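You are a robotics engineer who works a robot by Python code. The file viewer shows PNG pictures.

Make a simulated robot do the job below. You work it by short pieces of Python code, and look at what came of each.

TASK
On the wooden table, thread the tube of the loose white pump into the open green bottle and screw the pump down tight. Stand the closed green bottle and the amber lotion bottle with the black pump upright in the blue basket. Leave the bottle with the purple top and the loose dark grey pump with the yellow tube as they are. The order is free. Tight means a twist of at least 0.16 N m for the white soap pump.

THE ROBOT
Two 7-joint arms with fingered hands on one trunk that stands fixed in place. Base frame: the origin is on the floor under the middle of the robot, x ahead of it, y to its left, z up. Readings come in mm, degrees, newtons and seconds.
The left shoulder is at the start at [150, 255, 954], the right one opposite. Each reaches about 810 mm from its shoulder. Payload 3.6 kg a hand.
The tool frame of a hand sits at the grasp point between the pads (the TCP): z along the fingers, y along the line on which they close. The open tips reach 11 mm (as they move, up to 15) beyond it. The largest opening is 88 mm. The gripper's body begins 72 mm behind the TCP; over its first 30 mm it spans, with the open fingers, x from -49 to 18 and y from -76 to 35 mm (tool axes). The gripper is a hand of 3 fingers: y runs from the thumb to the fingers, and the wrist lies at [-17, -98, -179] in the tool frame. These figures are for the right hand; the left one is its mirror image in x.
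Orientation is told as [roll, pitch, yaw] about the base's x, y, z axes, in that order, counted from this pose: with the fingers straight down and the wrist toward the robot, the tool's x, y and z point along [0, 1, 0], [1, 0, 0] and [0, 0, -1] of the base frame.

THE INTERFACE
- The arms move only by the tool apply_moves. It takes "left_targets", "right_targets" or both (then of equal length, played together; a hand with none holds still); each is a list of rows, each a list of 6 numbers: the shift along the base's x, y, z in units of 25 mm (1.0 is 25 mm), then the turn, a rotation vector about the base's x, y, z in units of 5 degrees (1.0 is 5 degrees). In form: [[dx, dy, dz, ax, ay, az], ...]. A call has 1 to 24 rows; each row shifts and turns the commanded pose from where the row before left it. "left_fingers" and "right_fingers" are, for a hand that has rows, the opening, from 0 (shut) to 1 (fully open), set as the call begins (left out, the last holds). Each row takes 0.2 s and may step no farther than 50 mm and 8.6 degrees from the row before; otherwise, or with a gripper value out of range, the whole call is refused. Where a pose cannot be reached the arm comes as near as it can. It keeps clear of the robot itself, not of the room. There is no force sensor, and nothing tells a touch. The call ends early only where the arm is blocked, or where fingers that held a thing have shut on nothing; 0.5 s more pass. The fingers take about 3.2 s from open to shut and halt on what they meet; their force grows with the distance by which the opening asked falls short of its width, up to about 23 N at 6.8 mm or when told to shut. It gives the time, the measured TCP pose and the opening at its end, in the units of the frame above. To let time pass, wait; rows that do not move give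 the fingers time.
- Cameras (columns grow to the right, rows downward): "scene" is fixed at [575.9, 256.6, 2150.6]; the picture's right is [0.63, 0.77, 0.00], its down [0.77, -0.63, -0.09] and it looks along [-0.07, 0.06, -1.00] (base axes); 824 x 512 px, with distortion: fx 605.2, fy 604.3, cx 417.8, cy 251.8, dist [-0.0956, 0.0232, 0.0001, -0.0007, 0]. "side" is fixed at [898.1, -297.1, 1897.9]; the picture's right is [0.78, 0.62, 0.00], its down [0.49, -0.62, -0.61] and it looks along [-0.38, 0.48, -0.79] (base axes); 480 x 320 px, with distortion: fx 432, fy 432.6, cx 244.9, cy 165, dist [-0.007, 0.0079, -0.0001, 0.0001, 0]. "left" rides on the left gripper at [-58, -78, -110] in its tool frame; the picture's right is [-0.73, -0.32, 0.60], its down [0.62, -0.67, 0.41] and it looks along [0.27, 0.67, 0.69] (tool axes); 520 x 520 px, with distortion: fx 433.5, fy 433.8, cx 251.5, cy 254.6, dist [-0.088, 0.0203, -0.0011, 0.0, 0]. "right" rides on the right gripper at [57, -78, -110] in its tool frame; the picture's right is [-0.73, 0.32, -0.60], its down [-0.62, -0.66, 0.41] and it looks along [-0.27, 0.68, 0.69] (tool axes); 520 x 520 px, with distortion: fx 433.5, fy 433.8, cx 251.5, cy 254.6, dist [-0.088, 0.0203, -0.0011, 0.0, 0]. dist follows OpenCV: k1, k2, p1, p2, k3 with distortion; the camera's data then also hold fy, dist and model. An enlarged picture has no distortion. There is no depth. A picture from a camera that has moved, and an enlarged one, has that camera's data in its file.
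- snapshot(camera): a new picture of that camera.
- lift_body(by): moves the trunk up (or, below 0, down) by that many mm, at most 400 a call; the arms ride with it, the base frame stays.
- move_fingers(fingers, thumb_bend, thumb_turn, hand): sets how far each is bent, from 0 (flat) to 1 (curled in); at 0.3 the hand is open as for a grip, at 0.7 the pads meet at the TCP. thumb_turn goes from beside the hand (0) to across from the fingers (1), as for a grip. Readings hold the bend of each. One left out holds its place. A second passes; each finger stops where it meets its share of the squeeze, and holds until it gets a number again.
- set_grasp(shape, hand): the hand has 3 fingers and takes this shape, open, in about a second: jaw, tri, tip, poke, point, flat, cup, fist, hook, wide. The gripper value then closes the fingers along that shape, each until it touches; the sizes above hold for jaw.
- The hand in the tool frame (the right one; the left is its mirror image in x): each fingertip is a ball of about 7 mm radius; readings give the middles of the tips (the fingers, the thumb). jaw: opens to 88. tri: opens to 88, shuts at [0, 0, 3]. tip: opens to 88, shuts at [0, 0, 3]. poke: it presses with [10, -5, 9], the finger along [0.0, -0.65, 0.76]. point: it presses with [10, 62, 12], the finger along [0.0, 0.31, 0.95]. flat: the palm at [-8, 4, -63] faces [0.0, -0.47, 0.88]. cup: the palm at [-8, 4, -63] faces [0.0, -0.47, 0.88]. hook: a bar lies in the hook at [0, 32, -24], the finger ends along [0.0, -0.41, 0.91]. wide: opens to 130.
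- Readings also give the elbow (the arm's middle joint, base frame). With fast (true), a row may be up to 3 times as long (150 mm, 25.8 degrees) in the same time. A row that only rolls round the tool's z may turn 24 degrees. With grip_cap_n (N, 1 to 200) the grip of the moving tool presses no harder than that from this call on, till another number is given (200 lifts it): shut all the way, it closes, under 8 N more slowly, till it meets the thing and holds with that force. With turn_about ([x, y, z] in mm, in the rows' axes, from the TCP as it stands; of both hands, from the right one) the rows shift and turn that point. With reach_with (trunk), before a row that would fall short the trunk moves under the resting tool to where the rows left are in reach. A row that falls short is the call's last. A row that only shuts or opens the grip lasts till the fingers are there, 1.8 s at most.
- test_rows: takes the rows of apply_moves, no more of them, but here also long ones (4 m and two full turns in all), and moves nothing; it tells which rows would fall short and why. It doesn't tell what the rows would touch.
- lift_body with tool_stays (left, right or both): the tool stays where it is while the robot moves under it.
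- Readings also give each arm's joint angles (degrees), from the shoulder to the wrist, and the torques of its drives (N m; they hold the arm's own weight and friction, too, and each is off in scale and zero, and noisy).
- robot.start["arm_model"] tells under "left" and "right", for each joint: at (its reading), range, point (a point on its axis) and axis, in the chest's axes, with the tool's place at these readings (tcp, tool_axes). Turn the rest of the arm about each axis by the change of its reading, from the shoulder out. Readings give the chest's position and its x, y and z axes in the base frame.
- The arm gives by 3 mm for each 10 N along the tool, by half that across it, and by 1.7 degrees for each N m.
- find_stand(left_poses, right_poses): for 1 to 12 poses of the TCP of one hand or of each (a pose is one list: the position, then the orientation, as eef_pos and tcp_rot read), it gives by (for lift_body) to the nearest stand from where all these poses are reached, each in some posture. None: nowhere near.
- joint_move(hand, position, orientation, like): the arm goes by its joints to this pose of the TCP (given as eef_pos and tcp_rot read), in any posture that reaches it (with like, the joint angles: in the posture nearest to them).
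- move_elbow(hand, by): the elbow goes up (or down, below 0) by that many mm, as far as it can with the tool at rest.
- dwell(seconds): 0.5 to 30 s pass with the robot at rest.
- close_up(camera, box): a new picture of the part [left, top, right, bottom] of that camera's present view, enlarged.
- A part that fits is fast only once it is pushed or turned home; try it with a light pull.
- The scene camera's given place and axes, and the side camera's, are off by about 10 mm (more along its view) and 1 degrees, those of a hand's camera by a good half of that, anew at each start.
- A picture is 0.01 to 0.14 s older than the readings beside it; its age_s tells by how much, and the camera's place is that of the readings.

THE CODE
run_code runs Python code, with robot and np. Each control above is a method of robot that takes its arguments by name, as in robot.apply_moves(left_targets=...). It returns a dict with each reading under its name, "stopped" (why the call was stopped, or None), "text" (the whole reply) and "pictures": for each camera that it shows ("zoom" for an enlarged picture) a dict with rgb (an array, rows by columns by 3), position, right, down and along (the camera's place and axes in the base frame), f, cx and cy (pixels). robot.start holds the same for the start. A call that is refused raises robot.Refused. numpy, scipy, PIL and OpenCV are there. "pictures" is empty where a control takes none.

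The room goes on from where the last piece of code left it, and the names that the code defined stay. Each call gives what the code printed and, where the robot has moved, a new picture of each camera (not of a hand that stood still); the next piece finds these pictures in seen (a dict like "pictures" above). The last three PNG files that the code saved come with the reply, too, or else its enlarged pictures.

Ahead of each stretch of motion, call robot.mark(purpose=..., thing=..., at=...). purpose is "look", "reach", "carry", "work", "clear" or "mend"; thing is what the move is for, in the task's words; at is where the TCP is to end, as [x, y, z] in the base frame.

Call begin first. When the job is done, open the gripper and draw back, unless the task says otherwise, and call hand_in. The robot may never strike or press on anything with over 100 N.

Request:
begin()

```text
The code runs in /workdir/runs/start0.
time_s: 0.0
left_eef_pos: [366.9, 440.0, 1102.1]
left_tcp_rot: [-0.1, 0.0, 0.0]
left_width: 87.5
left_shape: jaw
left_bend: [0.3, 0.3, 0.97]
left_fingertips: [[-10.5, 50.8, 3.1], [10.3, 50.6, 3.2], [0.3, -52.0, 2.1]]
left_joint angles: [36.7, 101.8, 48.8, 107.5, 110.4, -112.6, 28.5]
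left_joint torques: [1.68, 8.91, 2.71, -1.43, -0.28, 0.29, 0.27]
left_elbow: [145.3, 558.8, 1041.0]
right_eef_pos: [411.7, 38.2, 1075.0]
right_tcp_rot: [0.0, 0.1, 0.1]
right_width: 87.8
right_shape: jaw
right_bend: [0.3, 0.3, 0.97]
right_fingertips: [[10.2, 51.1, 3.4], [-10.3, 51.6, 3.5], [-0.5, -51.5, 1.3]]
right_joint angles: [148.1, 2.3, -64.2, 97.9, -85.0, 115.4, -83.0]
right_joint torques: [9.09, 3.24, 4.45, -2.98, -0.42, -0.01, 0.06]
right_elbow: [387.2, -243.6, 1159.2]
trunk travel left (down, up): [-102.0, 655.0]
chest position: [134.8, 1.9, 959.7]
chest axes: [[0.9393, -0.0001, -0.343], [-0.0004, 1.0, -0.0014], [0.343, 0.0015, 0.9393]]
at 0 s; pictures: scene, right, left, side
```

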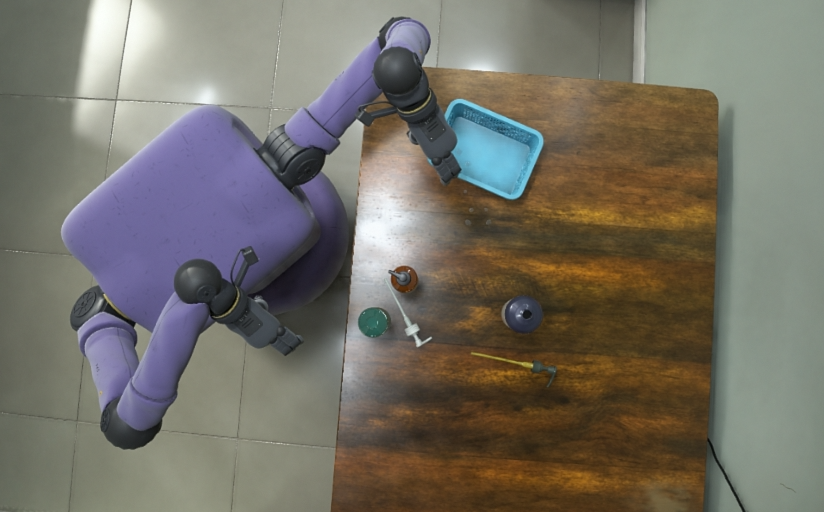

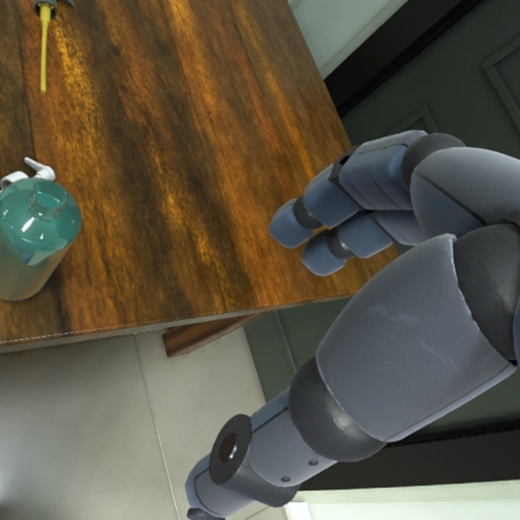

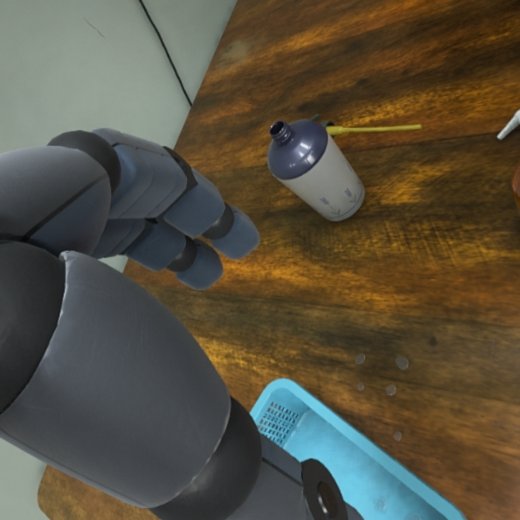

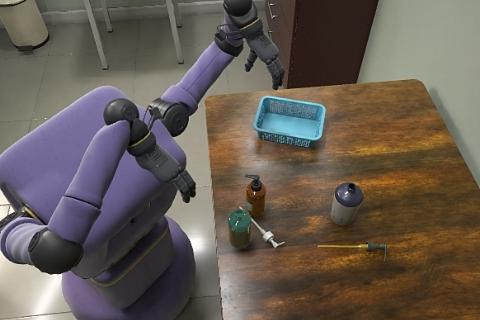

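```python
import json
print(robot.start.keys())
for k,v in robot.start.items():
    if k not in('pictures','text'): print(k, v)
for k,p in robot.start['pictures'].items():
    print(k,{a:(b if a!='rgb' else b.shape) for a,b in p.items()})
z1=robot.close_up(camera='scene',box=[340,250,460,370])
z2=robot.close_up(camera='side',box=[210,165,300,255])
z3=robot.close_up(camera='right',box=[0,140,170,310])
print({a:(b if a!='rgb' else b.shape) for a,b in z1['pictures']['zoom'].items()})
```

```text
dict_keys(['stopped', 'text', 'time_s', 'left_eef_pos', 'left_tcp_rot', 'left_width', 'left_shape', 'left_bend', 'left_fingertips', 'left_joint angles', 'left_joint torques', 'left_elbow', 'right_eef_pos', 'right_tcp_rot', 'right_width', 'right_shape', 'right_bend', 'right_fingertips', 'right_joint angles', 'right_joint torques', 'right_elbow', 'trunk travel left (down, up)', 'chest position', 'chest axes', 'pictures', 'arm_model'])
stopped None
time_s 0.0
left_eef_pos [366.9, 440.0, 1102.1]
left_tcp_rot [-0.1, 0.0, 0.0]
left_width 87.5
left_shape jaw
left_bend [0.3, 0.3, 0.97]
left_fingertips [[-10.5, 50.8, 3.1], [10.3, 50.6, 3.2], [0.3, -52.0, 2.1]]
left_joint angles [36.7, 101.8, 48.8, 107.5, 110.4, -112.6, 28.5]
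left_joint torques [1.68, 8.91, 2.71, -1.43, -0.28, 0.29, 0.27]
left_elbow [145.3, 558.8, 1041.0]
right_eef_pos [411.7, 38.2, 1075.0]
right_tcp_rot [0.0, 0.1, 0.1]
right_width 87.8
right_shape jaw
right_bend [0.3, 0.3, 0.97]
right_fingertips [[10.2, 51.1, 3.4], [-10.3, 51.6, 3.5], [-0.5, -51.5, 1.3]]
right_joint angles [148.1, 2.3, -64.2, 97.9, -85.0, 115.4, -83.0]
right_joint torques [9.09, 3.24, 4.45, -2.98, -0.42, -0.01, 0.06]
right_elbow [387.2, -243.6, 1159.2]
trunk travel left (down, up) [-102.0, 655.0]
chest position [134.8, 1.9, 959.7]
chest axes [[0.9393, -0.0001, -0.343], [-0.0004, 1.0, -0.0014], [0.343, 0.0015, 0.9393]]
arm_model {'left': {'at': [36.72, 101.84, 48.84, 107.47, 110.42, -112.58, 28.52], 'range': [[-66.0, 170.0], [-23.0, 147.0], [-147.0, 147.0], [2.0, 144.0], [-164.0, 164.0], [-115.0, 115.0], [-172.0, 172.0]], 'point': [[15.9, 185.2, 0.3], [15.9, 253.2, 0.4], [4.3, 344.8, 15.8], [-20.3, 554.0, 80.6], [-12.3, 539.1, 175.8], [10.5, 452.4, 349.9], [56.8, 452.5, 320.2]], 'axis': [[0.0005, -1.0, -0.0014], [0.7992, -0.0004, 0.6011], [0.1238, -0.9784, -0.1653], [0.9888, 0.1356, -0.0621], [-0.1165, 0.4423, -0.8893], [-0.2578, -0.8781, -0.403], [-0.8409, -0.0015, 0.5412]], 'slides': [False, False, False, False, False, False, False], 'tcp': [164.2, 436.0, 215.9], 'tool_axes': [[-0.0007, 1.0, 0.0017], [0.9383, 0.0, 0.3459], [0.3459, 0.0018, -0.9383]]}, 'right': {'at': [148.13, 2.27, -64.22, 97.87, -84.96, 115.37, -83.01], 'range': [[-66.0, 170.0], [-23.0, 147.0], [-147.0, 147.0], [2.0, 144.0], [-164.0, 164.0], [-115.0, 115.0], [-172.0, 172.0]], 'point': [[16.1, -188.0, -0.2], [16.1, -256.0, -0.3], [65.2, -259.8, 79.3], [169.4, -242.4, 272.6], [144.4, -157.4, 311.2], [62.1, 18.1, 338.8], [108.3, 18.2, 309.0]], 'axis': [[0.0005, -1.0, -0.0014], [0.8513, 0.0011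, -0.5247], [0.5243, -0.0406, 0.8506], [-0.7754, -0.4355, 0.4572], [-0.4204, 0.8963, 0.1409], [-0.5375, -0.1209, -0.8346], [0.8407, 0.0014, -0.5416]], 'slides': [False, False, False, False, False, False, False], 'tcp': [215.7, 35.2, 204.7], 'tool_axes': [[-0.0007, 1.0, 0.0014], [0.9384, 0.0002, 0.3455], [0.3454, 0.0016, -0.9384]]}}
scene {'position': array([ 575.9,  256.6, 2150.6]), 'right': array([0.6337, 0.7736, 0.    ]), 'down': array([ 0.7705, -0.6312, -0.0889]), 'along': array([-0.0688,  0.0563, -0.996 ]), 'f': 605.2, 'cx': 417.8, 'cy': 251.8, 'fy': 604.3, 'dist': array([-0.0956,  0.0232,  0.0001, -0.0007,  0.    ]), 'model': 'radial', 'age_s': 0.086, 'rgb': (512, 824, 3)}
right {'position': array([ 333.7,   95.7, 1185.5]), 'right': array([ 0.3195, -0.735 ,  0.5981]), 'down': array([-0.6663, -0.6231, -0.4098]), 'along': array([ 0.6738, -0.2676, -0.6887]), 'f': 433.5, 'cx': 251.5, 'cy': 254.6, 'fy': 433.8, 'dist': array([-0.088 ,  0.0203, -0.0011,  0.    ,  0.    ]), 'model': 'radial', 'age_s': 0.029, 'rgb': (520, 520, 3)}
left {'position': array([ 288.2,  381.5, 1212.7]), 'right': array([-0.3188, -0.7353, -0.598 ]), 'down': array([-0.6663,  0.6226, -0.4104]), 'along': array([ 0.6741,  0.2677, -0.6885]), 'f': 433.5, 'cx': 251.5, 'cy': 254.6, 'fy': 433.8, 'dist': array([-0.088 ,  0.0203, -0.0011,  0.    ,  0.    ]), 'model': 'radial', 'age_s': 0.031, 'rgb': (520, 520, 3)}
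side {'position': array([ 898.1, -297.1, 1897.9]), 'right': array([0.7824, 0.6228, 0.    ]), 'down': array([ 0.4936, -0.6201, -0.6097]), 'along': array([-0.3797,  0.477 , -0.7926]), 'f': 432.0, 'cx': 244.9, 'cy': 165.0, 'fy': 432.6, 'dist': array([-0.007 ,  0.0079, -0.0001,  0.0001,  0.    ]), 'model': 'radial', 'age_s': 0.048, 'rgb': (320, 480, 3)}
{'position': array([ 575.9,  256.6, 2150.6]), 'right': array([0.6337, 0.7736, 0.    ]), 'down': array([ 0.7705, -0.6312, -0.0889]), 'along': array([-0.0688,  0.0563, -0.996 ]), 'f': 2560.1, 'cx': 487.5, 'cy': 7.6, 'age_s': 0.086, 'rgb': (511, 824, 3)}
at 0 s; pictures: 002_zoom.png, 003_zoom.png, 004_zoom.png
```

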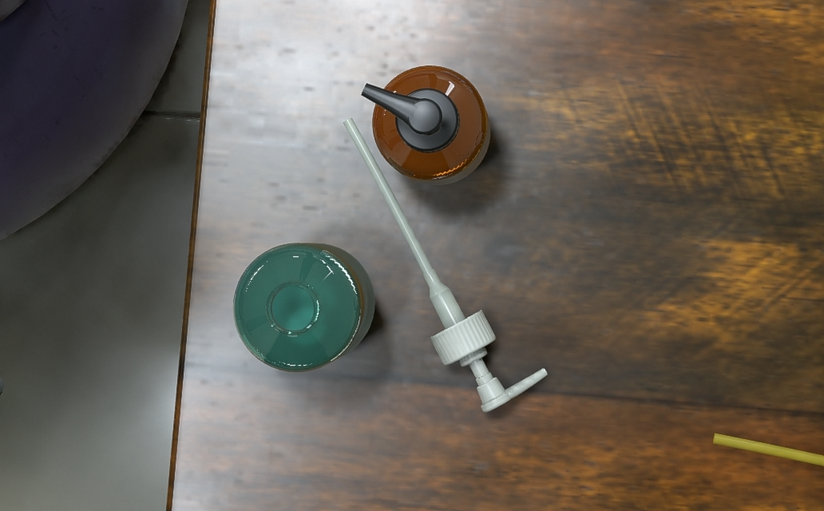

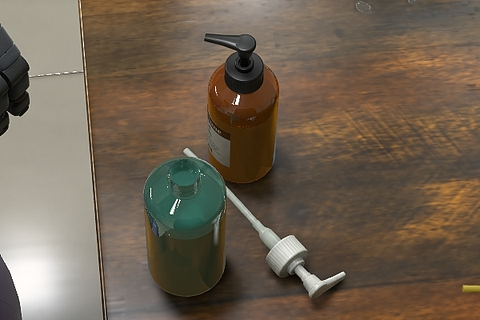

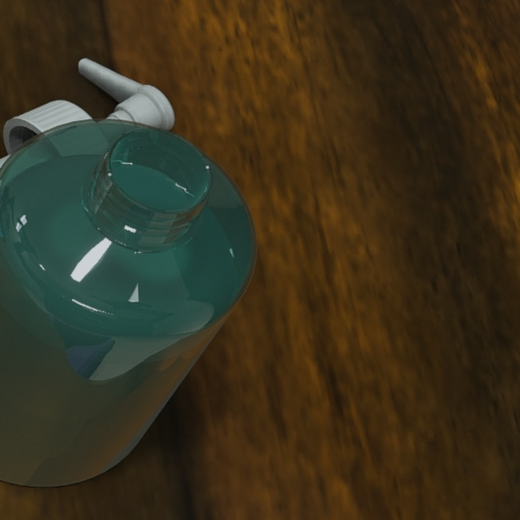

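```python
import cv2
from PIL import Image, ImageDraw
from scipy.spatial.transform import Rotation as Rot
from scipy.optimize import least_squares
np.set_printoptions(precision=1,suppress=True,linewidth=150)
def ray(p,u,v):
    fx=p['f'];fy=p.get('fy',fx)
    if 'dist' in p:
        K=np.array([[fx,0,p['cx']],[0,fy,p['cy']],[0,0,1]],float)
        x,y=cv2.undistortPoints(np.array([[[u,v]]],float),K,np.array(p['dist'],float))[0,0]
    else: x=(u-p['cx'])/fx;y=(v-p['cy'])/fy
    d=np.array(p['right'])*x+np.array(p['down'])*y+np.array(p['along'])
    return np.array(p['position'],float),d/np.linalg.norm(d)
def proj(p,X):
    X=np.atleast_2d(np.array(X,float))-p['position']
    c=np.stack([X@p['right'],X@p['down'],X@p['along']],1)
    x=c[:,0]/c[:,2];y=c[:,1]/c[:,2]
    if 'dist' in p:
        k1,k2,p1,p2,k3=p['dist'];r=x*x+y*y;s=1+k1*r+k2*r*r+k3*r**3
        x,y=x*s+2*p1*x*y+p2*(r+2*x*x),y*s+p1*(r+2*y*y)+2*p2*x*y
    return np.stack([p['f']*x+p['cx'],p.get('fy',p['f'])*y+p['cy']],1).squeeze()
def atz(p,u,v,z):
    o,d=ray(p,u,v);return o+d*(z-o[2])/d[2]
def tri(*obs):
    A=np.zeros((3,3));b=np.zeros(3);rs=[ray(*o) for o in obs]
    for o,d in rs:
        M=np.eye(3)-np.outer(d,d);A+=M;b+=M@o
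    X=np.linalg.solve(A,b)
    return X,np.array([np.linalg.norm(np.cross(X-o,d)) for o,d in rs])
Z1=z1['pictures']['zoom'];Z2=z2['pictures']['zoom'];Z3=z3['pictures']['zoom']
S=robot.start['pictures']
print('mouth',tri((Z1,293,307),(Z2,185,176),(Z3,160,171)))
print('mouth',tri((Z1,293,307),(Z2,185,176)))
print('spout tip',tri((Z1,546,372),(Z2,344,273),(Z3,81,65)))
print('spout tip',tri((Z1,546,372),(Z2,344,273)))
print('tube tip',tri((Z1,348,120),(Z2,186,150)))
print('collar',tri((Z1,463,337),(Z2,286,256)))
print('amber head',tri((Z1,425,116),(Z2,246,42)))
print('amber tip',tri((Z1,364,90),(Z2,206,38)))
z4=robot.close_up(camera='scene',box=[420,85,560,210]);Z4=z4['pictures']['zoom']
z5=robot.close_up(camera='side',box=[240,85,340,155]);Z5=z5['pictures']['zoom']
z6=robot.close_up(camera='scene',box=[450,280,580,400]);Z6=z6['pictures']['zoom']
```

```text
mouth (array([528.2, 156.1, 907. ]), array([15.8, 11.9, 10.1]))
mouth (array([533.6, 157.3, 927.3]), array([11.7, 11.7]))
spout tip (array([635.6, 227.8, 770.7]), array([17.5, 13.8, 11.8]))
spout tip (array([639. , 228.4, 795.6]), array([13.2, 13.2]))
tube tip (array([472.9, 231.9, 809.2]), array([11.7, 11.7]))
collar (array([597.2, 206.5, 807.1]), array([13.1, 13.1]))
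amber head (array([505.5, 263.8, 955.6]), array([10.3, 10.3]))
amber tip (array([478. , 249.4, 952.5]), array([10.1, 10.1]))
at 0 s; pictures: 005_zoom.png, 006_zoom.png, 007_zoom.png
```

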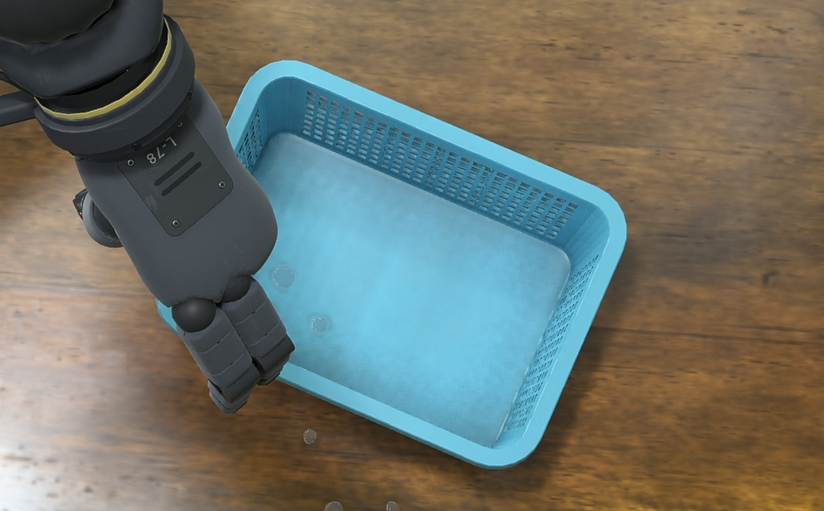

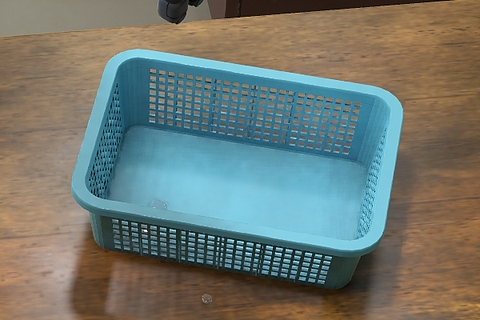

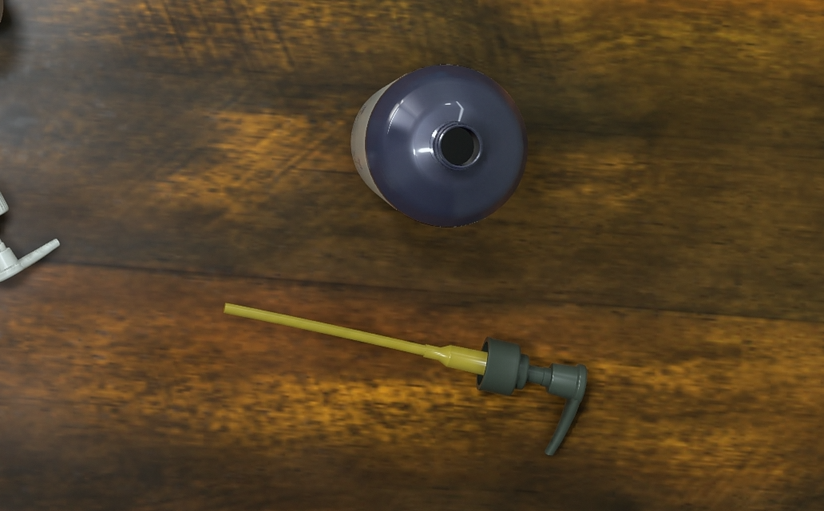

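```python
def cu(cam,box):
    return robot.close_up(camera=cam,box=[int(round(b)) for b in box])['pictures']['zoom']
Z7=cu('left',[250,60,520,330])
Z8=cu('left',[320,320,460,460])
Z9=cu('side',[305,175,405,265])
```

```text
at 0 s; pictures: 008_zoom.png, 009_zoom.png, 010_zoom.png
```

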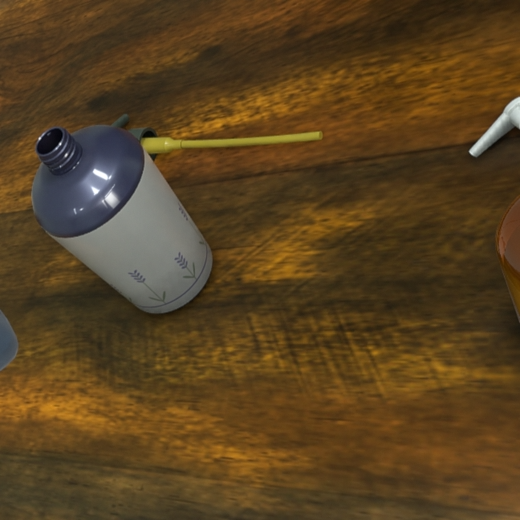

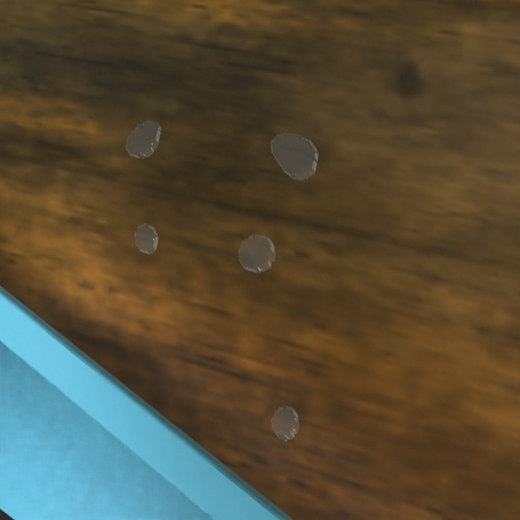

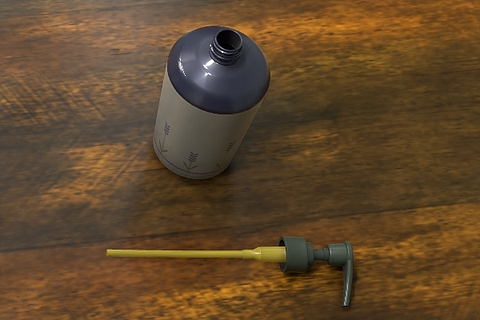

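```python
Z10=cu('right',[0,0,130,130])
Z11=cu('scene',[420,170,520,250])
Z12=cu('side',[260,135,320,180])
```

```text
at 0 s; pictures: 011_zoom.png, 012_zoom.png, 013_zoom.png
```

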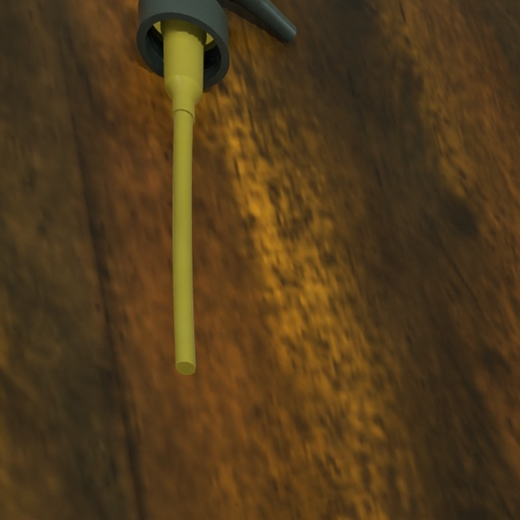

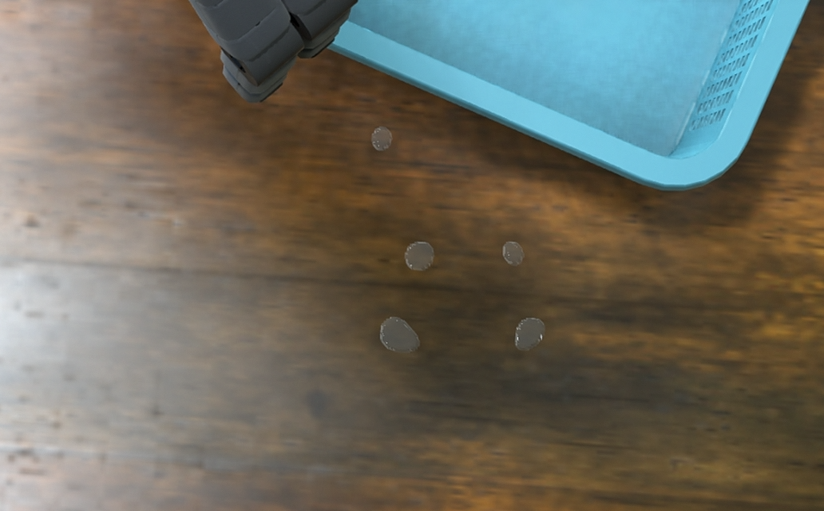

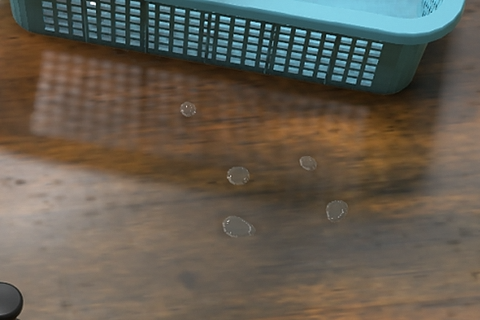

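```python
Z13=cu('scene',[220,240,330,370])
Z14=cu('side',[130,125,220,215])
Z15=cu('side',[225,20,305,100])
```

```text
at 0 s; pictures: 014_zoom.png, 015_zoom.png, 016_zoom.png
```

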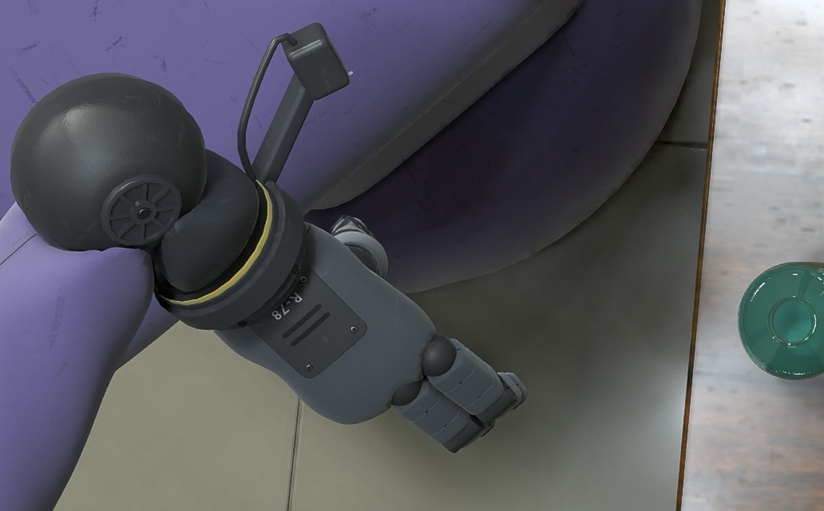

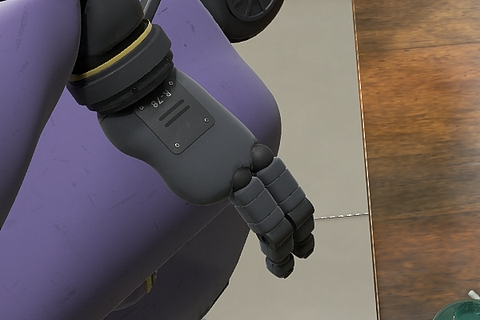

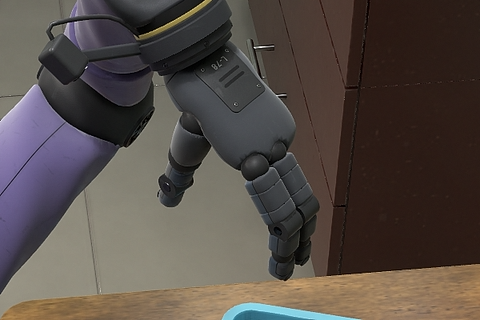

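```python
R0=np.array([[0,1,0],[1,0,0],[0,0,-1]],float).T
def Rof(rpy): return Rot.from_euler('xyz',rpy,degrees=True).as_matrix()@R0
def rpyof(R): return Rot.from_matrix(R@R0.T).as_euler('xyz',degrees=True)
def tool(r,h,x): return np.array(r[h+'_eef_pos'])+Rof(r[h+'_tcp_rot'])@np.array(x,float)
st=robot.start
cams=['scene','side','left','right']
def corr(p,c):
    M=np.stack([p['right'],p['down'],p['along']],1).astype(float)
    q=dict(p);q['position']=np.array(p['position'])+M@c[3:]
    M2=M@Rot.from_rotvec(np.radians(c[:3])).as_matrix()
    q['right'],q['down'],q['along']=M2.T
    return q
for nm,Zs in dict(scene=[Z1,Z4,Z6,Z11,Z13,S['scene']],side=[Z2,Z5,Z9,Z12,Z14,Z15,S['side']],left=[Z7,Z8,S['left']],right=[Z3,Z10,S['right']]).items():
    for z in Zs: z['cam']=nm
pts={
 'mouth':[(Z1,293,307),(Z2,185,175),(Z3,160,171)],
 'spout':[(Z1,546,372),(Z2,344,273),(Z3,81,65),(Z7,472,153)],
 'tubetip':[(Z1,348,120),(Z2,186,150)],
 'ambtip':[(Z1,364,90),(Z2,206,38)],
 'pmouth':[(Z6,458,145),(Z9,228,40),(Z7,51,141)],
 'ytip':[(Z6,225,308),(Z9,107,253),(Z7,322,135),(Z10,186,368)],
 'yspout':[(Z6,549,454),(Z9,346,305),(Z10,293,36),(Z7,127,117)],
 'd1':[(Z11,381,139),(Z12,188,109),(Z8,286,423)],
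 'd2':[(Z11,419,256),(Z12,238,176),(Z8,257,253)],
 'd3':[(Z11,513,253),(Z12,308,163),(Z8,147,239)],
 'd4':[(Z11,399,335),(Z12,238,227),(Z8,295,156)],
 'd5':[(Z11,529,334),(Z12,337,210),(Z8,144,140)],
 'sR1':[(Z13,354,329),(Z14,206,119)],
 'sR2':[(Z13,309,368),(Z14,177,145)],
 'sL1':[(Z4,175,223),(Z15,234,105)],
}
known=[(tool(st,'right',st['right_fingertips'][0]),Z14,304,247),(tool(st,'right',st['right_fingertips'][1]),Z14,281,266),
(tool(st,'left',st['left_fingertips'][0]),Z15,282,269),(tool(st,'left',st['left_fingertips'][2]),Z15,171,197)]
def bundle(pts,known,extra=None,verbose=True):
    names=list(pts)
    x0=np.concatenate([np.zeros(24)]+[tri(*pts[n])[0] for n in names])
    def res(x):
        C={c:x[6*i:6*i+6] for i,c in enumerate(cams)};P={n:x[24+3*i:27+3*i] for i,n in enumerate(names)}
        r=[]
        for c in cams:
            s=1 if c in('scene','side') else .55
            r+=list(C[c]/(s*np.array([.6,.6,.6,6,6,10])))
        def ob(X,p,u,v,mm):
            q=corr(p,C[p['cam']]);d=np.linalg.norm(X-q['position'])
            return list((proj(q,X)-[u,v])*d/p['f']/mm)
        for n in names:
            for p,u,v in pts[n]: r+=ob(P[n],p,u,v,0.4 if n[0] in 'd' else 0.8)
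        for X,p,u,v in known: r+=ob(X,p,u,v,2.)
        zs=np.array([P[n][2] for n in names if n[0]=='d']);r+=list((zs-zs.mean())/.2)
        a=Rof(st['right_tcp_rot']).T@(P['sR1']-st['right_eef_pos']);b=Rof(st['left_tcp_rot']).T@(P['sL1']-st['left_eef_pos'])
        r+=list((a-b*[-1,1,1])/1.)
        if extra: r+=extra(C,P)
        return np.array(r)
    s=least_squares(res,x0)
    x=s.x;cov=np.linalg.inv(s.jac.T@s.jac);sd=np.sqrt(np.diag(cov))
    C={c:x[6*i:6*i+6] for i,c in enumerate(cams)};P={n:x[24+3*i:27+3*i] for i,n in enumerate(names)}
    if verbose:
        print('cost',2*s.cost,len(s.fun)-len(x),'max',np.abs(s.fun).max())
        for c in cams: print(c,np.round(C[c],2).tolist())
        for i,n in enumerate(names): print(n,P[n],sd[24+3*i:27+3*i],tri(*[(corr(p,C[p['cam']]),u,v) for p,u,v in pts[n]])[1])
    return C,P
C,P=bundle(pts,known)
def cc(p): return corr(p,C[p['cam']])
def cu(cam,box):
    p=robot.close_up(camera=cam,box=[int(round(b)) for b in box])['pictures']['zoom'];p['cam']=cam;return p
for h in('left','right'):
    print(h,[proj(cc(S[h]),tool(st,h,f)) for f in st[h+'_fingertips']],[proj(S[h],tool(st,h,f)) for f in st[h+'_fingertips']])
```

```text
cost 33.16548729783263 57 max 2.0024606316262092
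scene [0.43, -0.95, 1.19, -0.68, -5.41, -1.7]
side [-0.2, -0.26, 0.08, -0.31, 4.09, -4.97]
left [0.36, -0.32, 0.05, -2.2, -0.95, 11.01]
right [-0.09, -0.37, -0.2, -6.42, 1.98, -3.12]
mouth [514.7 152.9 901.7] [1.5 1.2 2.6] [0.8 0.5 0.5]
spout [622.1 223.1 764.7] [1.8 1.5 3.2] [0.5 0.4 0.6 0.3]
tubetip [450.9 229.8 775.2] [1.8 1.5 3.7] [0. 0.]
ambtip [458.3 248.4 924.8] [1.5 1.2 2.8] [0.3 0.3]
pmouth [706.9 404.4 920.4] [1.8 1.7 2.7] [0.4 0.3 0.2]
ytip [707.  268.7 772.2] [2.  1.6 3.3] [0.2 0.4 0.4 0.5]
yspout [878.8 351.1 765. ] [2.6 2.  3.7] [0.5 0.2 0.1 0.5]
d1 [416.5 503.4 760.2] [1.8 2.2 3.5] [0.1 0.2 0.1]
d2 [458.5 485.3 760.2] [1.7 2.1 3.5] [0.1 0.1 0.2]
d3 [480.  512.1 760.2] [1.7 2.2 3.5] [0.  0.1 0.1]
d4 [475.8 460.6 760.2] [1.7 2.  3.4] [0.1 0.1 0.1]
d5 [506.3 497.1 760.2] [1.7 2.2 3.4] [0.2 0.  0.2]
sR1 [ 410.6   35.8 1175.5] [1.4 1.  2. ] [0. 0.]
sR2 [ 411.5   11.1 1176.3] [1.6 1.2 2.5] [0. 0.]
sL1 [ 365.2  441.9 1202.2] [1.4 1.2 1.9] [0.1 0.1]
left [array([237.4, 234.5]), array([200. , 268.2]), array([328.6, 532.7])] [array([230.6, 230.9]), array([195.6, 262.6]), array([310.6, 500.2])]
right [array([288.3, 225.7]), array([322.2, 255.6]), array([219.1, 485.5])] [array([270.4, 230.6]), array([305.5, 260.7]), array([191.9, 499.6])]
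at 0 s; pictures: none, as the robot has not moved
```

```python
def crop(p,box,scale,name,marks=None,gamma=1.0):
    l,t,r,b=box
    a=p['rgb']
    if gamma!=1: a=(255*(a/255.)**gamma).astype(np.uint8)
    im=Image.fromarray(a).crop(box).resize((int((r-l)*scale),int((b-t)*scale)),Image.BICUBIC)
    d=ImageDraw.Draw(im)
    step=10 if scale>=4 else (20 if scale>=2 else 50)
    for u in range((l//step+1)*step,r,step):
        x=(u+.5-l)*scale;d.line([x,0,x,6],fill='yellow');d.text((x-8,8),str(u),fill='yellow')
    for v in range((t//step+1)*step,b,step):
        y=(v+.5-t)*scale;d.line([0,y,6,y],fill='yellow');d.text((8,y-5),str(v),fill='yellow')
    if marks is not None:
        for u,v in np.atleast_2d(marks):
            x=(u+.5-l)*scale;y=(v+.5-t)*scale;d.ellipse([x-1.2,y-1.2,x+1.2,y+1.2],fill='red')
    im.save(name)
A1=cu('scene',[360,270,450,355])
A2=cu('side',[225,200,295,253])
A3=cu('side',[222,170,292,223])
print(A1['f'],A2['f'])
crop(A1,(200,0,700,511),2,'a1.png');crop(A2,(0,0,480,320),2.4,'a2.png');crop(A3,(0,0,480,320),2.4,'a3.png')
```

```text
3618.3 2608.5
at 0 s; pictures: a1.png, a2.png, a3.png
```

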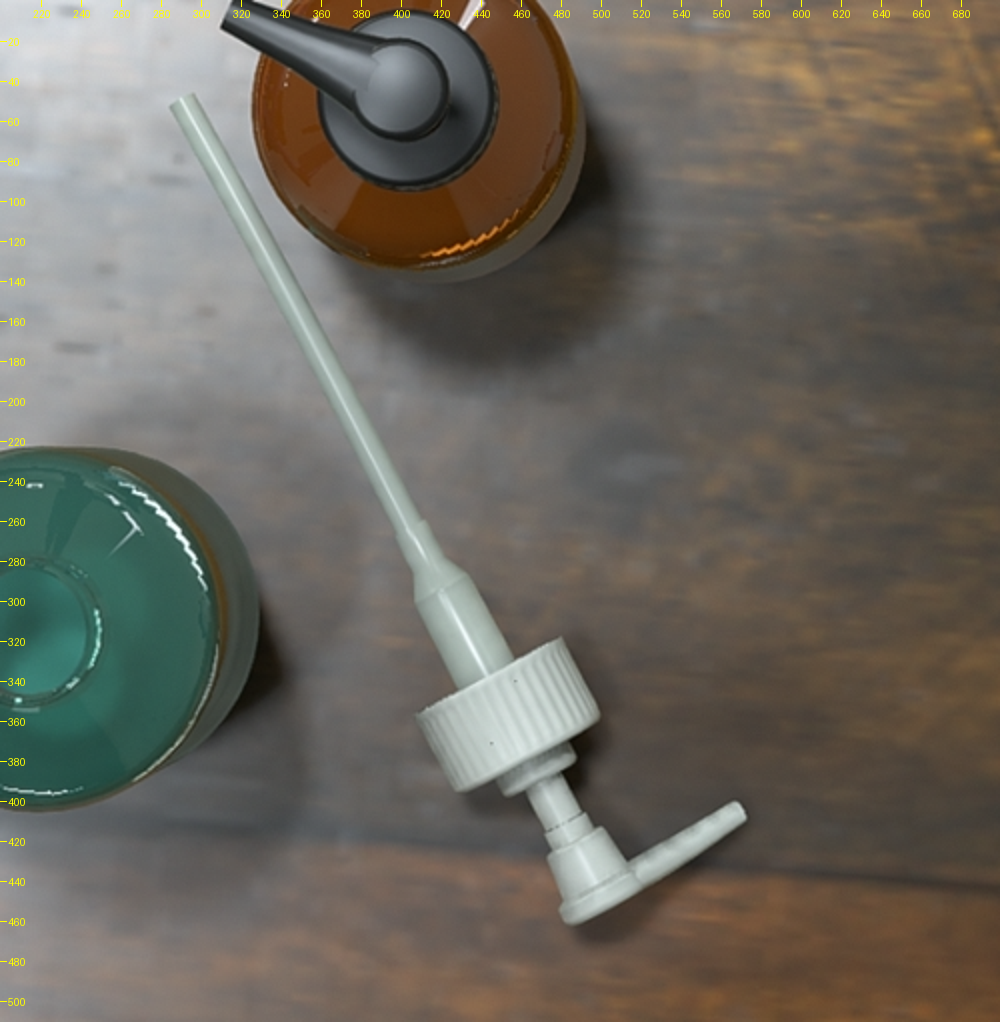

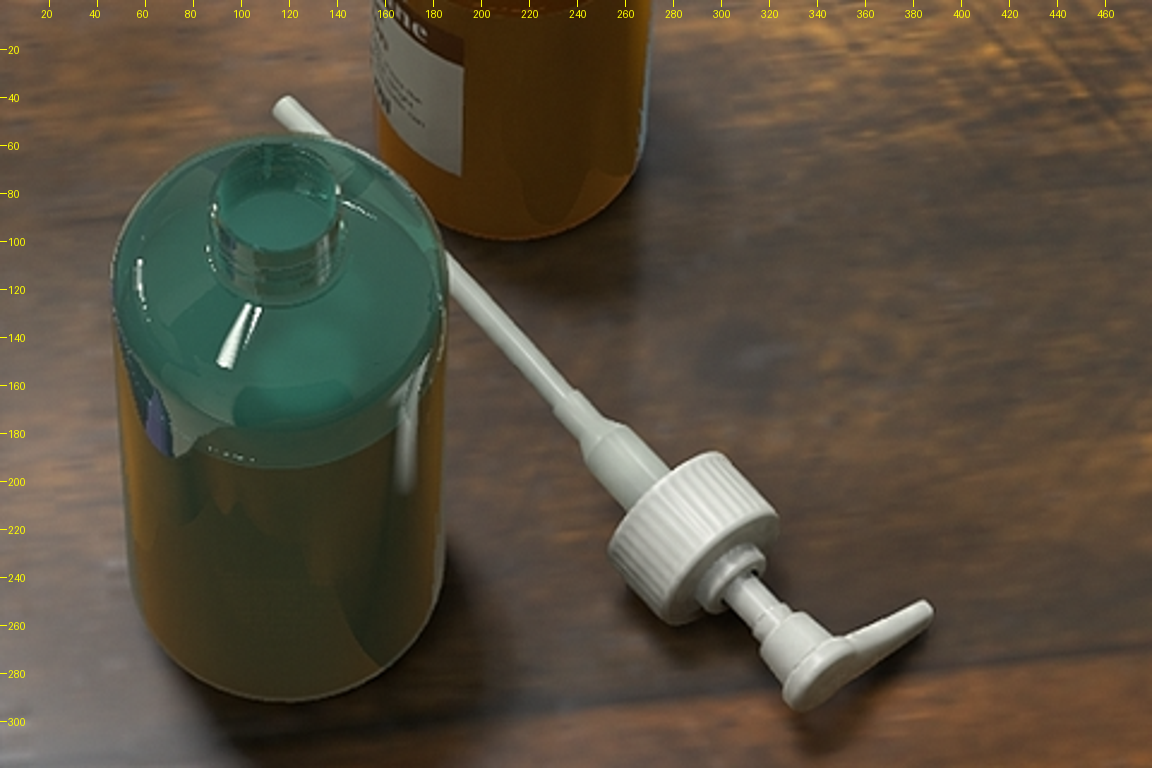

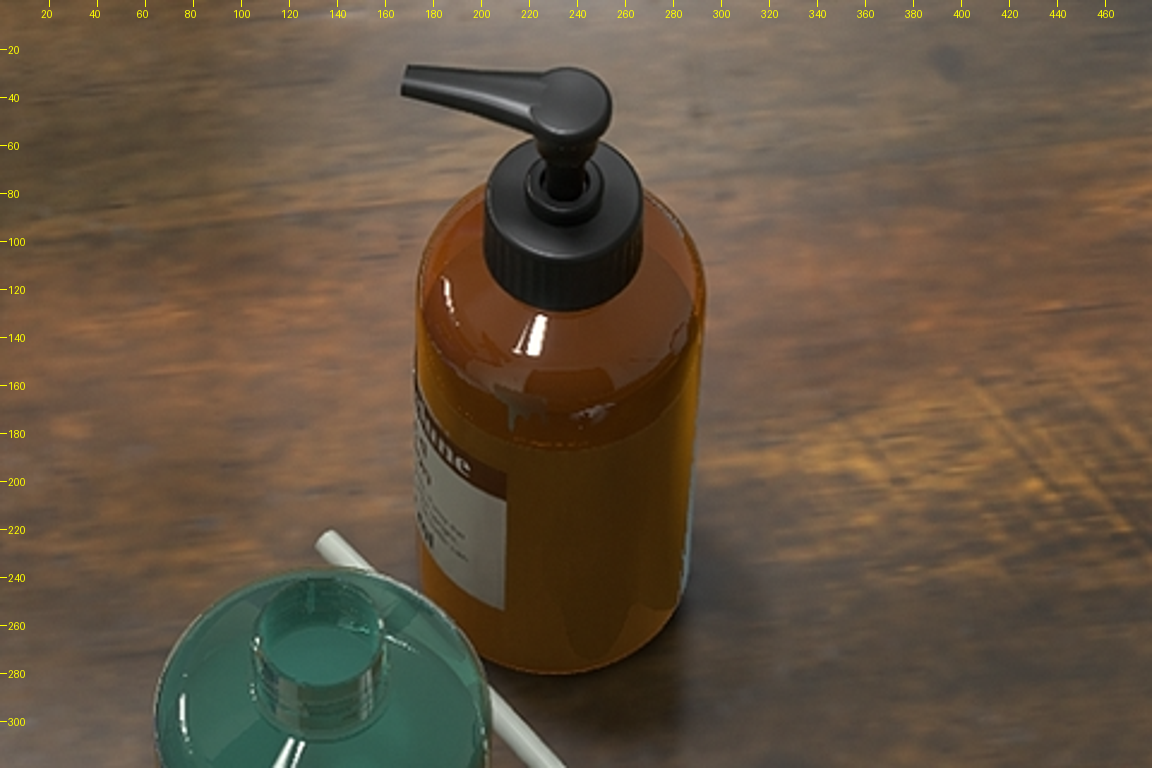

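```python
a1=cc(A1);a2=cc(A2);a3=cc(A3)
f1=lambda x,y:(a1,200+x/2-.5,y/2-.5)
f2=lambda x,y:(a2,x/2.4-.5,y/2.4-.5)
f3=lambda x,y:(a3,x/2.4-.5,y/2.4-.5)
tip=tri(f1(181,99),f2(282,103));print('tip',tip)
print('joint',tri(f1(410,527),f2(567,402)))
print('body end',tri(f1(443,588),f2(607,447)))
col=tri(f1(508,716),f2(693,537));print('collar',col)
hd=tri(f1(605,906),f2(824,676));print('head',hd)
print('spout',tri(f1(743,809),f2(928,610)))
for n,(x,y) in dict(c1=(416,714),c2=(561,637),c3=(602,717),c4=(459,794),h1=(560,912),h2=(640,875),b1=(415,600),b2=(470,574),t1=(169,106),t2=(194,93),r1=(504,797),r2=(577,760),hb1=(547,854),hb2=(603,826)).items(): print(n,atz(*f1(x,y),776))
ah=tri(f1(402,88),f3(572,99));print('amber head',ah)
print('amber collar top',tri(f1(407,99),f3(564,198)))
def circ(c,r,z,n=48): 
    t=np.linspace(0,2*np.pi,n,endpoint=False);return np.stack([c[0]+r*np.cos(t),c[1]+r*np.sin(t),np.full(n,z)],1)
G=np.array([514.7,152.9]);AM=ah[0][:2]
mk=np.vstack([circ(G,31.5,763),circ(G,31.5,868),circ(G,12,901.7,24),circ(G,12,886,24),circ(AM,28.5,763),circ(AM,28.5,868),circ(AM,15.5,903,24),circ(AM,15.5,885,24)])
crop(Z1,(200,30,600,430),2.5,'a1.png',proj(cc(Z1),mk));crop(Z2,(100,20,380,320),3.5,'a2.png',proj(cc(Z2),mk));crop(Z3,(0,40,300,500),2.2,'a3.png',proj(cc(Z3),mk),gamma=.7)
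```

```text
tip (array([450.4, 229.4, 776.2]), array([0.1, 0.1]))
joint (array([540.6, 210.2, 776.1]), array([0.1, 0.1]))
body end (array([553.2, 207.4, 775.6]), array([0.3, 0.3]))
collar (array([579.5, 201.2, 777.1]), array([0.3, 0.3]))
head (array([618.3, 192.2, 778.3]), array([0.3, 0.3]))
spout (array([622.1, 223.5, 763.5]), array([0.1, 0.1]))
c1 [568.2 188.4 776. ]
c2 [574.9 218.6 776. ]
c3 [591.4 214.8 776. ]
c4 [584.8 184.9 776. ]
h1 [614.  185.1 776. ]
h2 [618.5 201.1 776. ]
b1 [551.7 202.1 776. ]
b2 [554.7 213.1 776. ]
t1 [450.  226.9 776. ]
t2 [451.2 232.1 776. ]
r1 [590.8 191.  776. ]
r2 [594.4 205.9 776. ]
hb1 [604.1 190.2 776. ]
hb2 [607.  201.7 776. ]
amber head (array([486.9, 262.5, 929.1]), array([0.1, 0.1]))
amber collar top (array([486.4, 261.9, 896.3]), array([0.1, 0.1]))
at 0 s; pictures: a1.png, a2.png, a3.png
```

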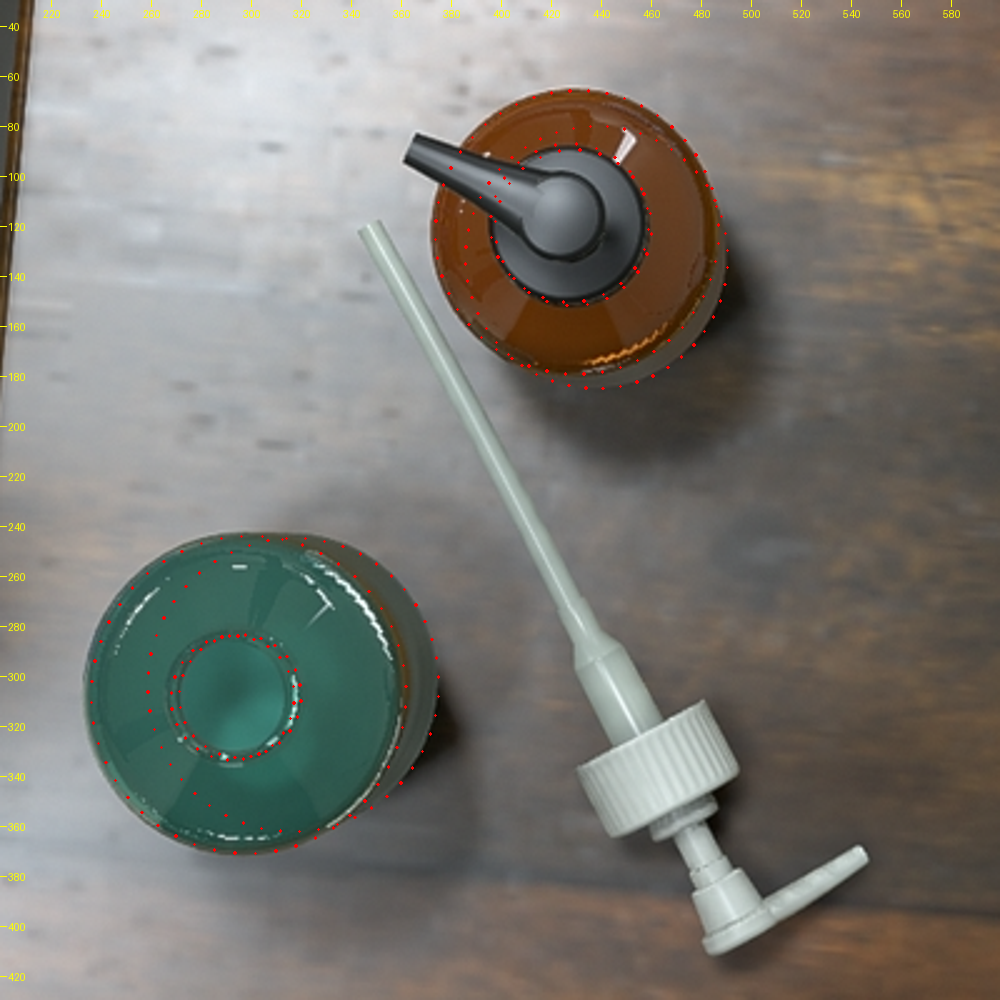

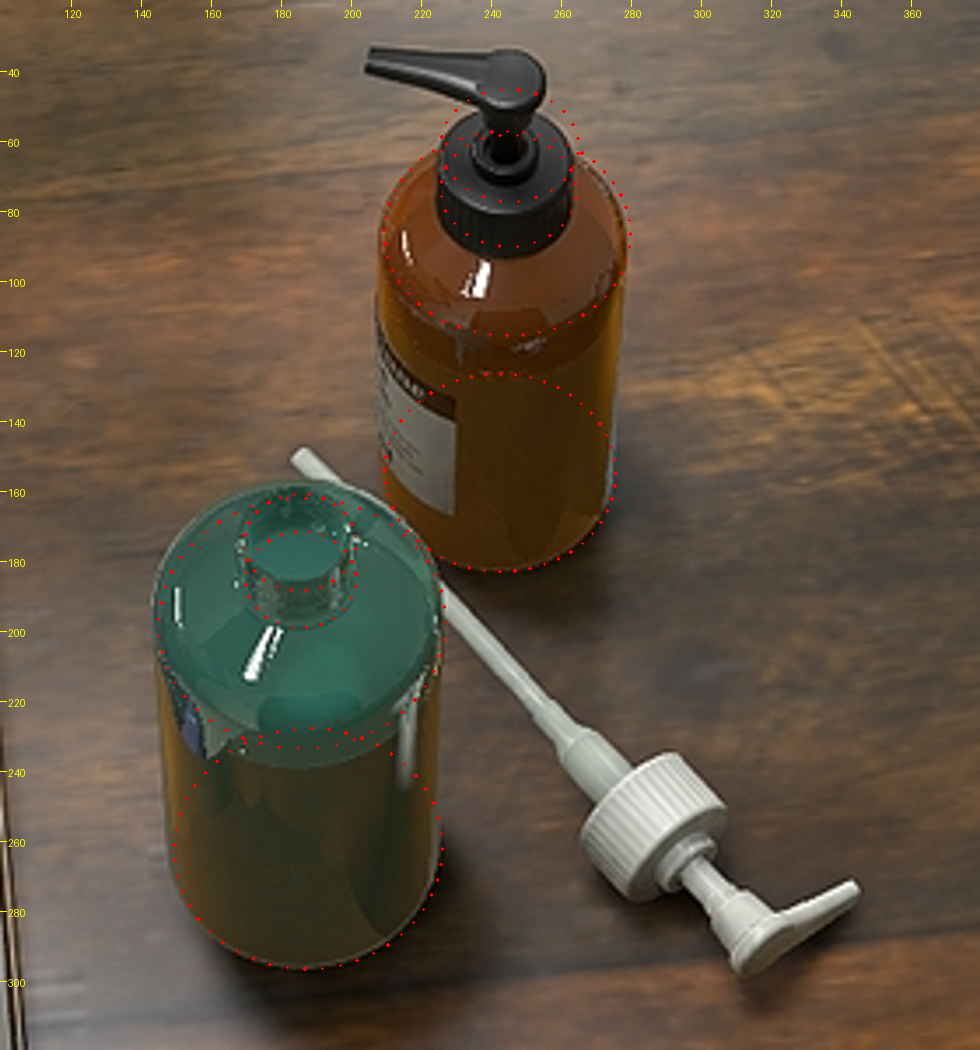

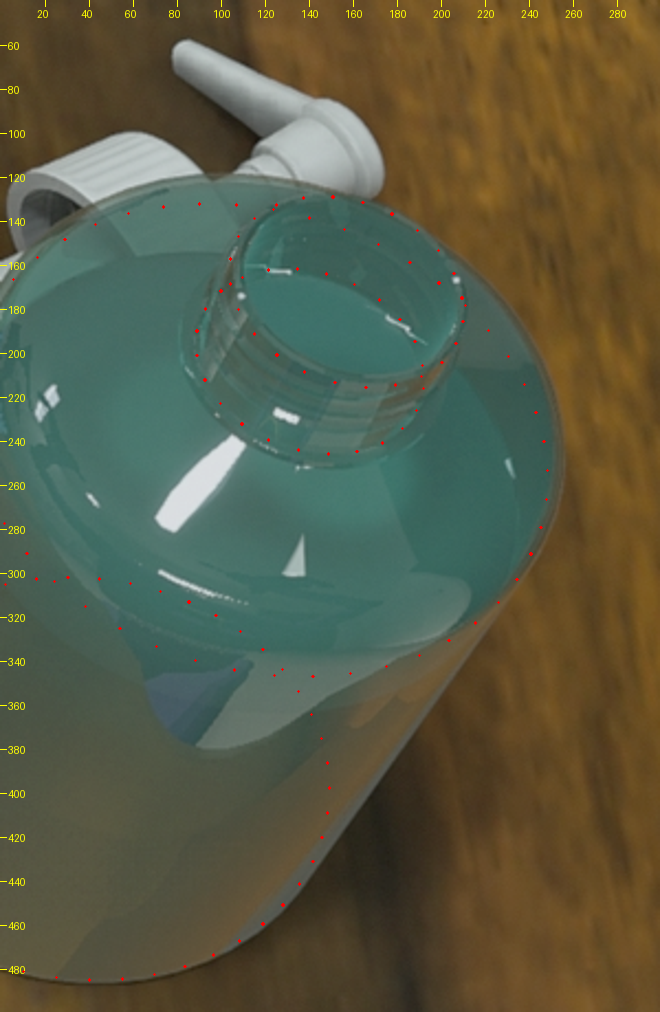

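```python
import time
z4c,z5c=cc(Z4),cc(Z5)
print('table edge',atz(cc(Z1),214,0,760),atz(cc(Z1),172,510,760))
for nm,a,b in [('perf TL',(307,90),(150,69)),('perf TR',(578,205),(362,102)),('perf BR',(555,240),(349,155))]:
    print(nm,tri((z4c,*a),(z5c,*b)))
for z in (830,840,850):
    print(z,'scene',[atz(z4c,u,v,z)[:2] for u,v in [(310,65),(600,190),(625,245),(535,445),(480,465),(280,378),(245,85)]])
    print(z,'side',[atz(z5c,u,v,z)[:2] for u,v in [(140,49),(375,85),(403,115),(384,230),(350,252),(95,208),(72,180),(108,65)]])
print('floor',[atz(z4c,u,v,763)[:2] for u,v in [(290,133),(560,250),(570,270),(497,440),(270,140)]])
print('knuckles',[Rof(st['right_tcp_rot']).T@(tri((cc(Z13),*a),(cc(Z14),*b))[0]-st['right_eef_pos']) for a,b in [((439,356),(261,157)),((407,396),(243,181))]])
t=time.time()
for z in (800,1000,1200,1400):
    for x in (560,620,680,740,800):
        r=robot.find_stand(left_poses=[[x,255,z,0,0,0]])
        print(z,x,r['text'][:150].replace('\n',' | '))
print(time.time()-t)
```

```text
table edge [351.6 215.9 760. ] [548.5  22.2 760. ]
perf TL (array([272.7, 622. , 819. ]), array([0.5, 0.5]))
perf TR (array([421.8, 693. , 819.8]), array([0.3, 0.3]))
perf BR (array([422.6, 686. , 767.6]), array([0., 0.]))
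830 scene [array([264.9, 629.4]), array([424.3, 704.5]), array([456.7, 694.2]), array([508.7, 582.1]), array([497.4, 551.8]), array([388.9, 500.2]), array([249.9, 594.3])]
830 side [array([260.4, 625.7]), array([424.5, 705.3]), array([458.2, 691.4]), array([509.1, 585. ]), array([501.3, 552.4]), array([333.7, 473.1]), array([303.7, 484.4]), array([251.7, 596.3])]
840 scene [array([267.2, 626.6]), array([425.4, 701.1]), array([457.5, 690.9]), array([509.2, 579.7]), array([498. , 549.6]), array([390.3, 498.4]), array([252.3, 591.8])]
840 side [array([266.4, 617. ]), array([428.9, 695.9]), array([462.4, 682.1]), array([512.7, 576.7]), array([505.1, 544.4]), array([339. , 465.8]), array([309.3, 477.1]), array([257.7, 587.9])]
850 scene [array([269.6, 623.8]), array([426.5, 697.7]), array([458.4, 687.6]), array([509.6, 577.2]), array([498.5, 547.4]), array([391.7, 496.6]), array([254.8, 589.3])]
850 side [array([272.4, 608.4]), array([433.4, 686.4]), array([466.5, 672.8]), array([516.4, 568.4]), array([508.8, 536.4]), array([344.3, 458.6]), array([314.9, 469.7]), array([263.8, 579.5])]
floor [array([272.8, 612.4]), array([428.5, 685.6]), array([441.2, 682.2]), array([489. , 583.7]), array([268.3, 600.7])]
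knuckles [array([ 11. ,  26.9, -72.1]), array([ -9.7,  31.5, -73.5])]
800 560 by: 0.0
800 620 by: 0.0
800 680 by: 0.0
800 740 by: -100.0
800 800 by: -100.0
1000 560 by: 0.0
1000 620 by: 0.0
1000 680 by: 0.0
1000 740 by: 0.0
1000 800 by: None
1200 560 by: 100.0
1200 620 by: 300.0
1200 680 by: 300.0
1200 740 by: None
1200 800 by: None
1400 560 by: 400.0
1400 620 by: 600.0
1400 680 by: 600.0
1400 740 by: None
1400 800 by: None
2.4053866863250732
at 0 s; pictures: scene, side
```

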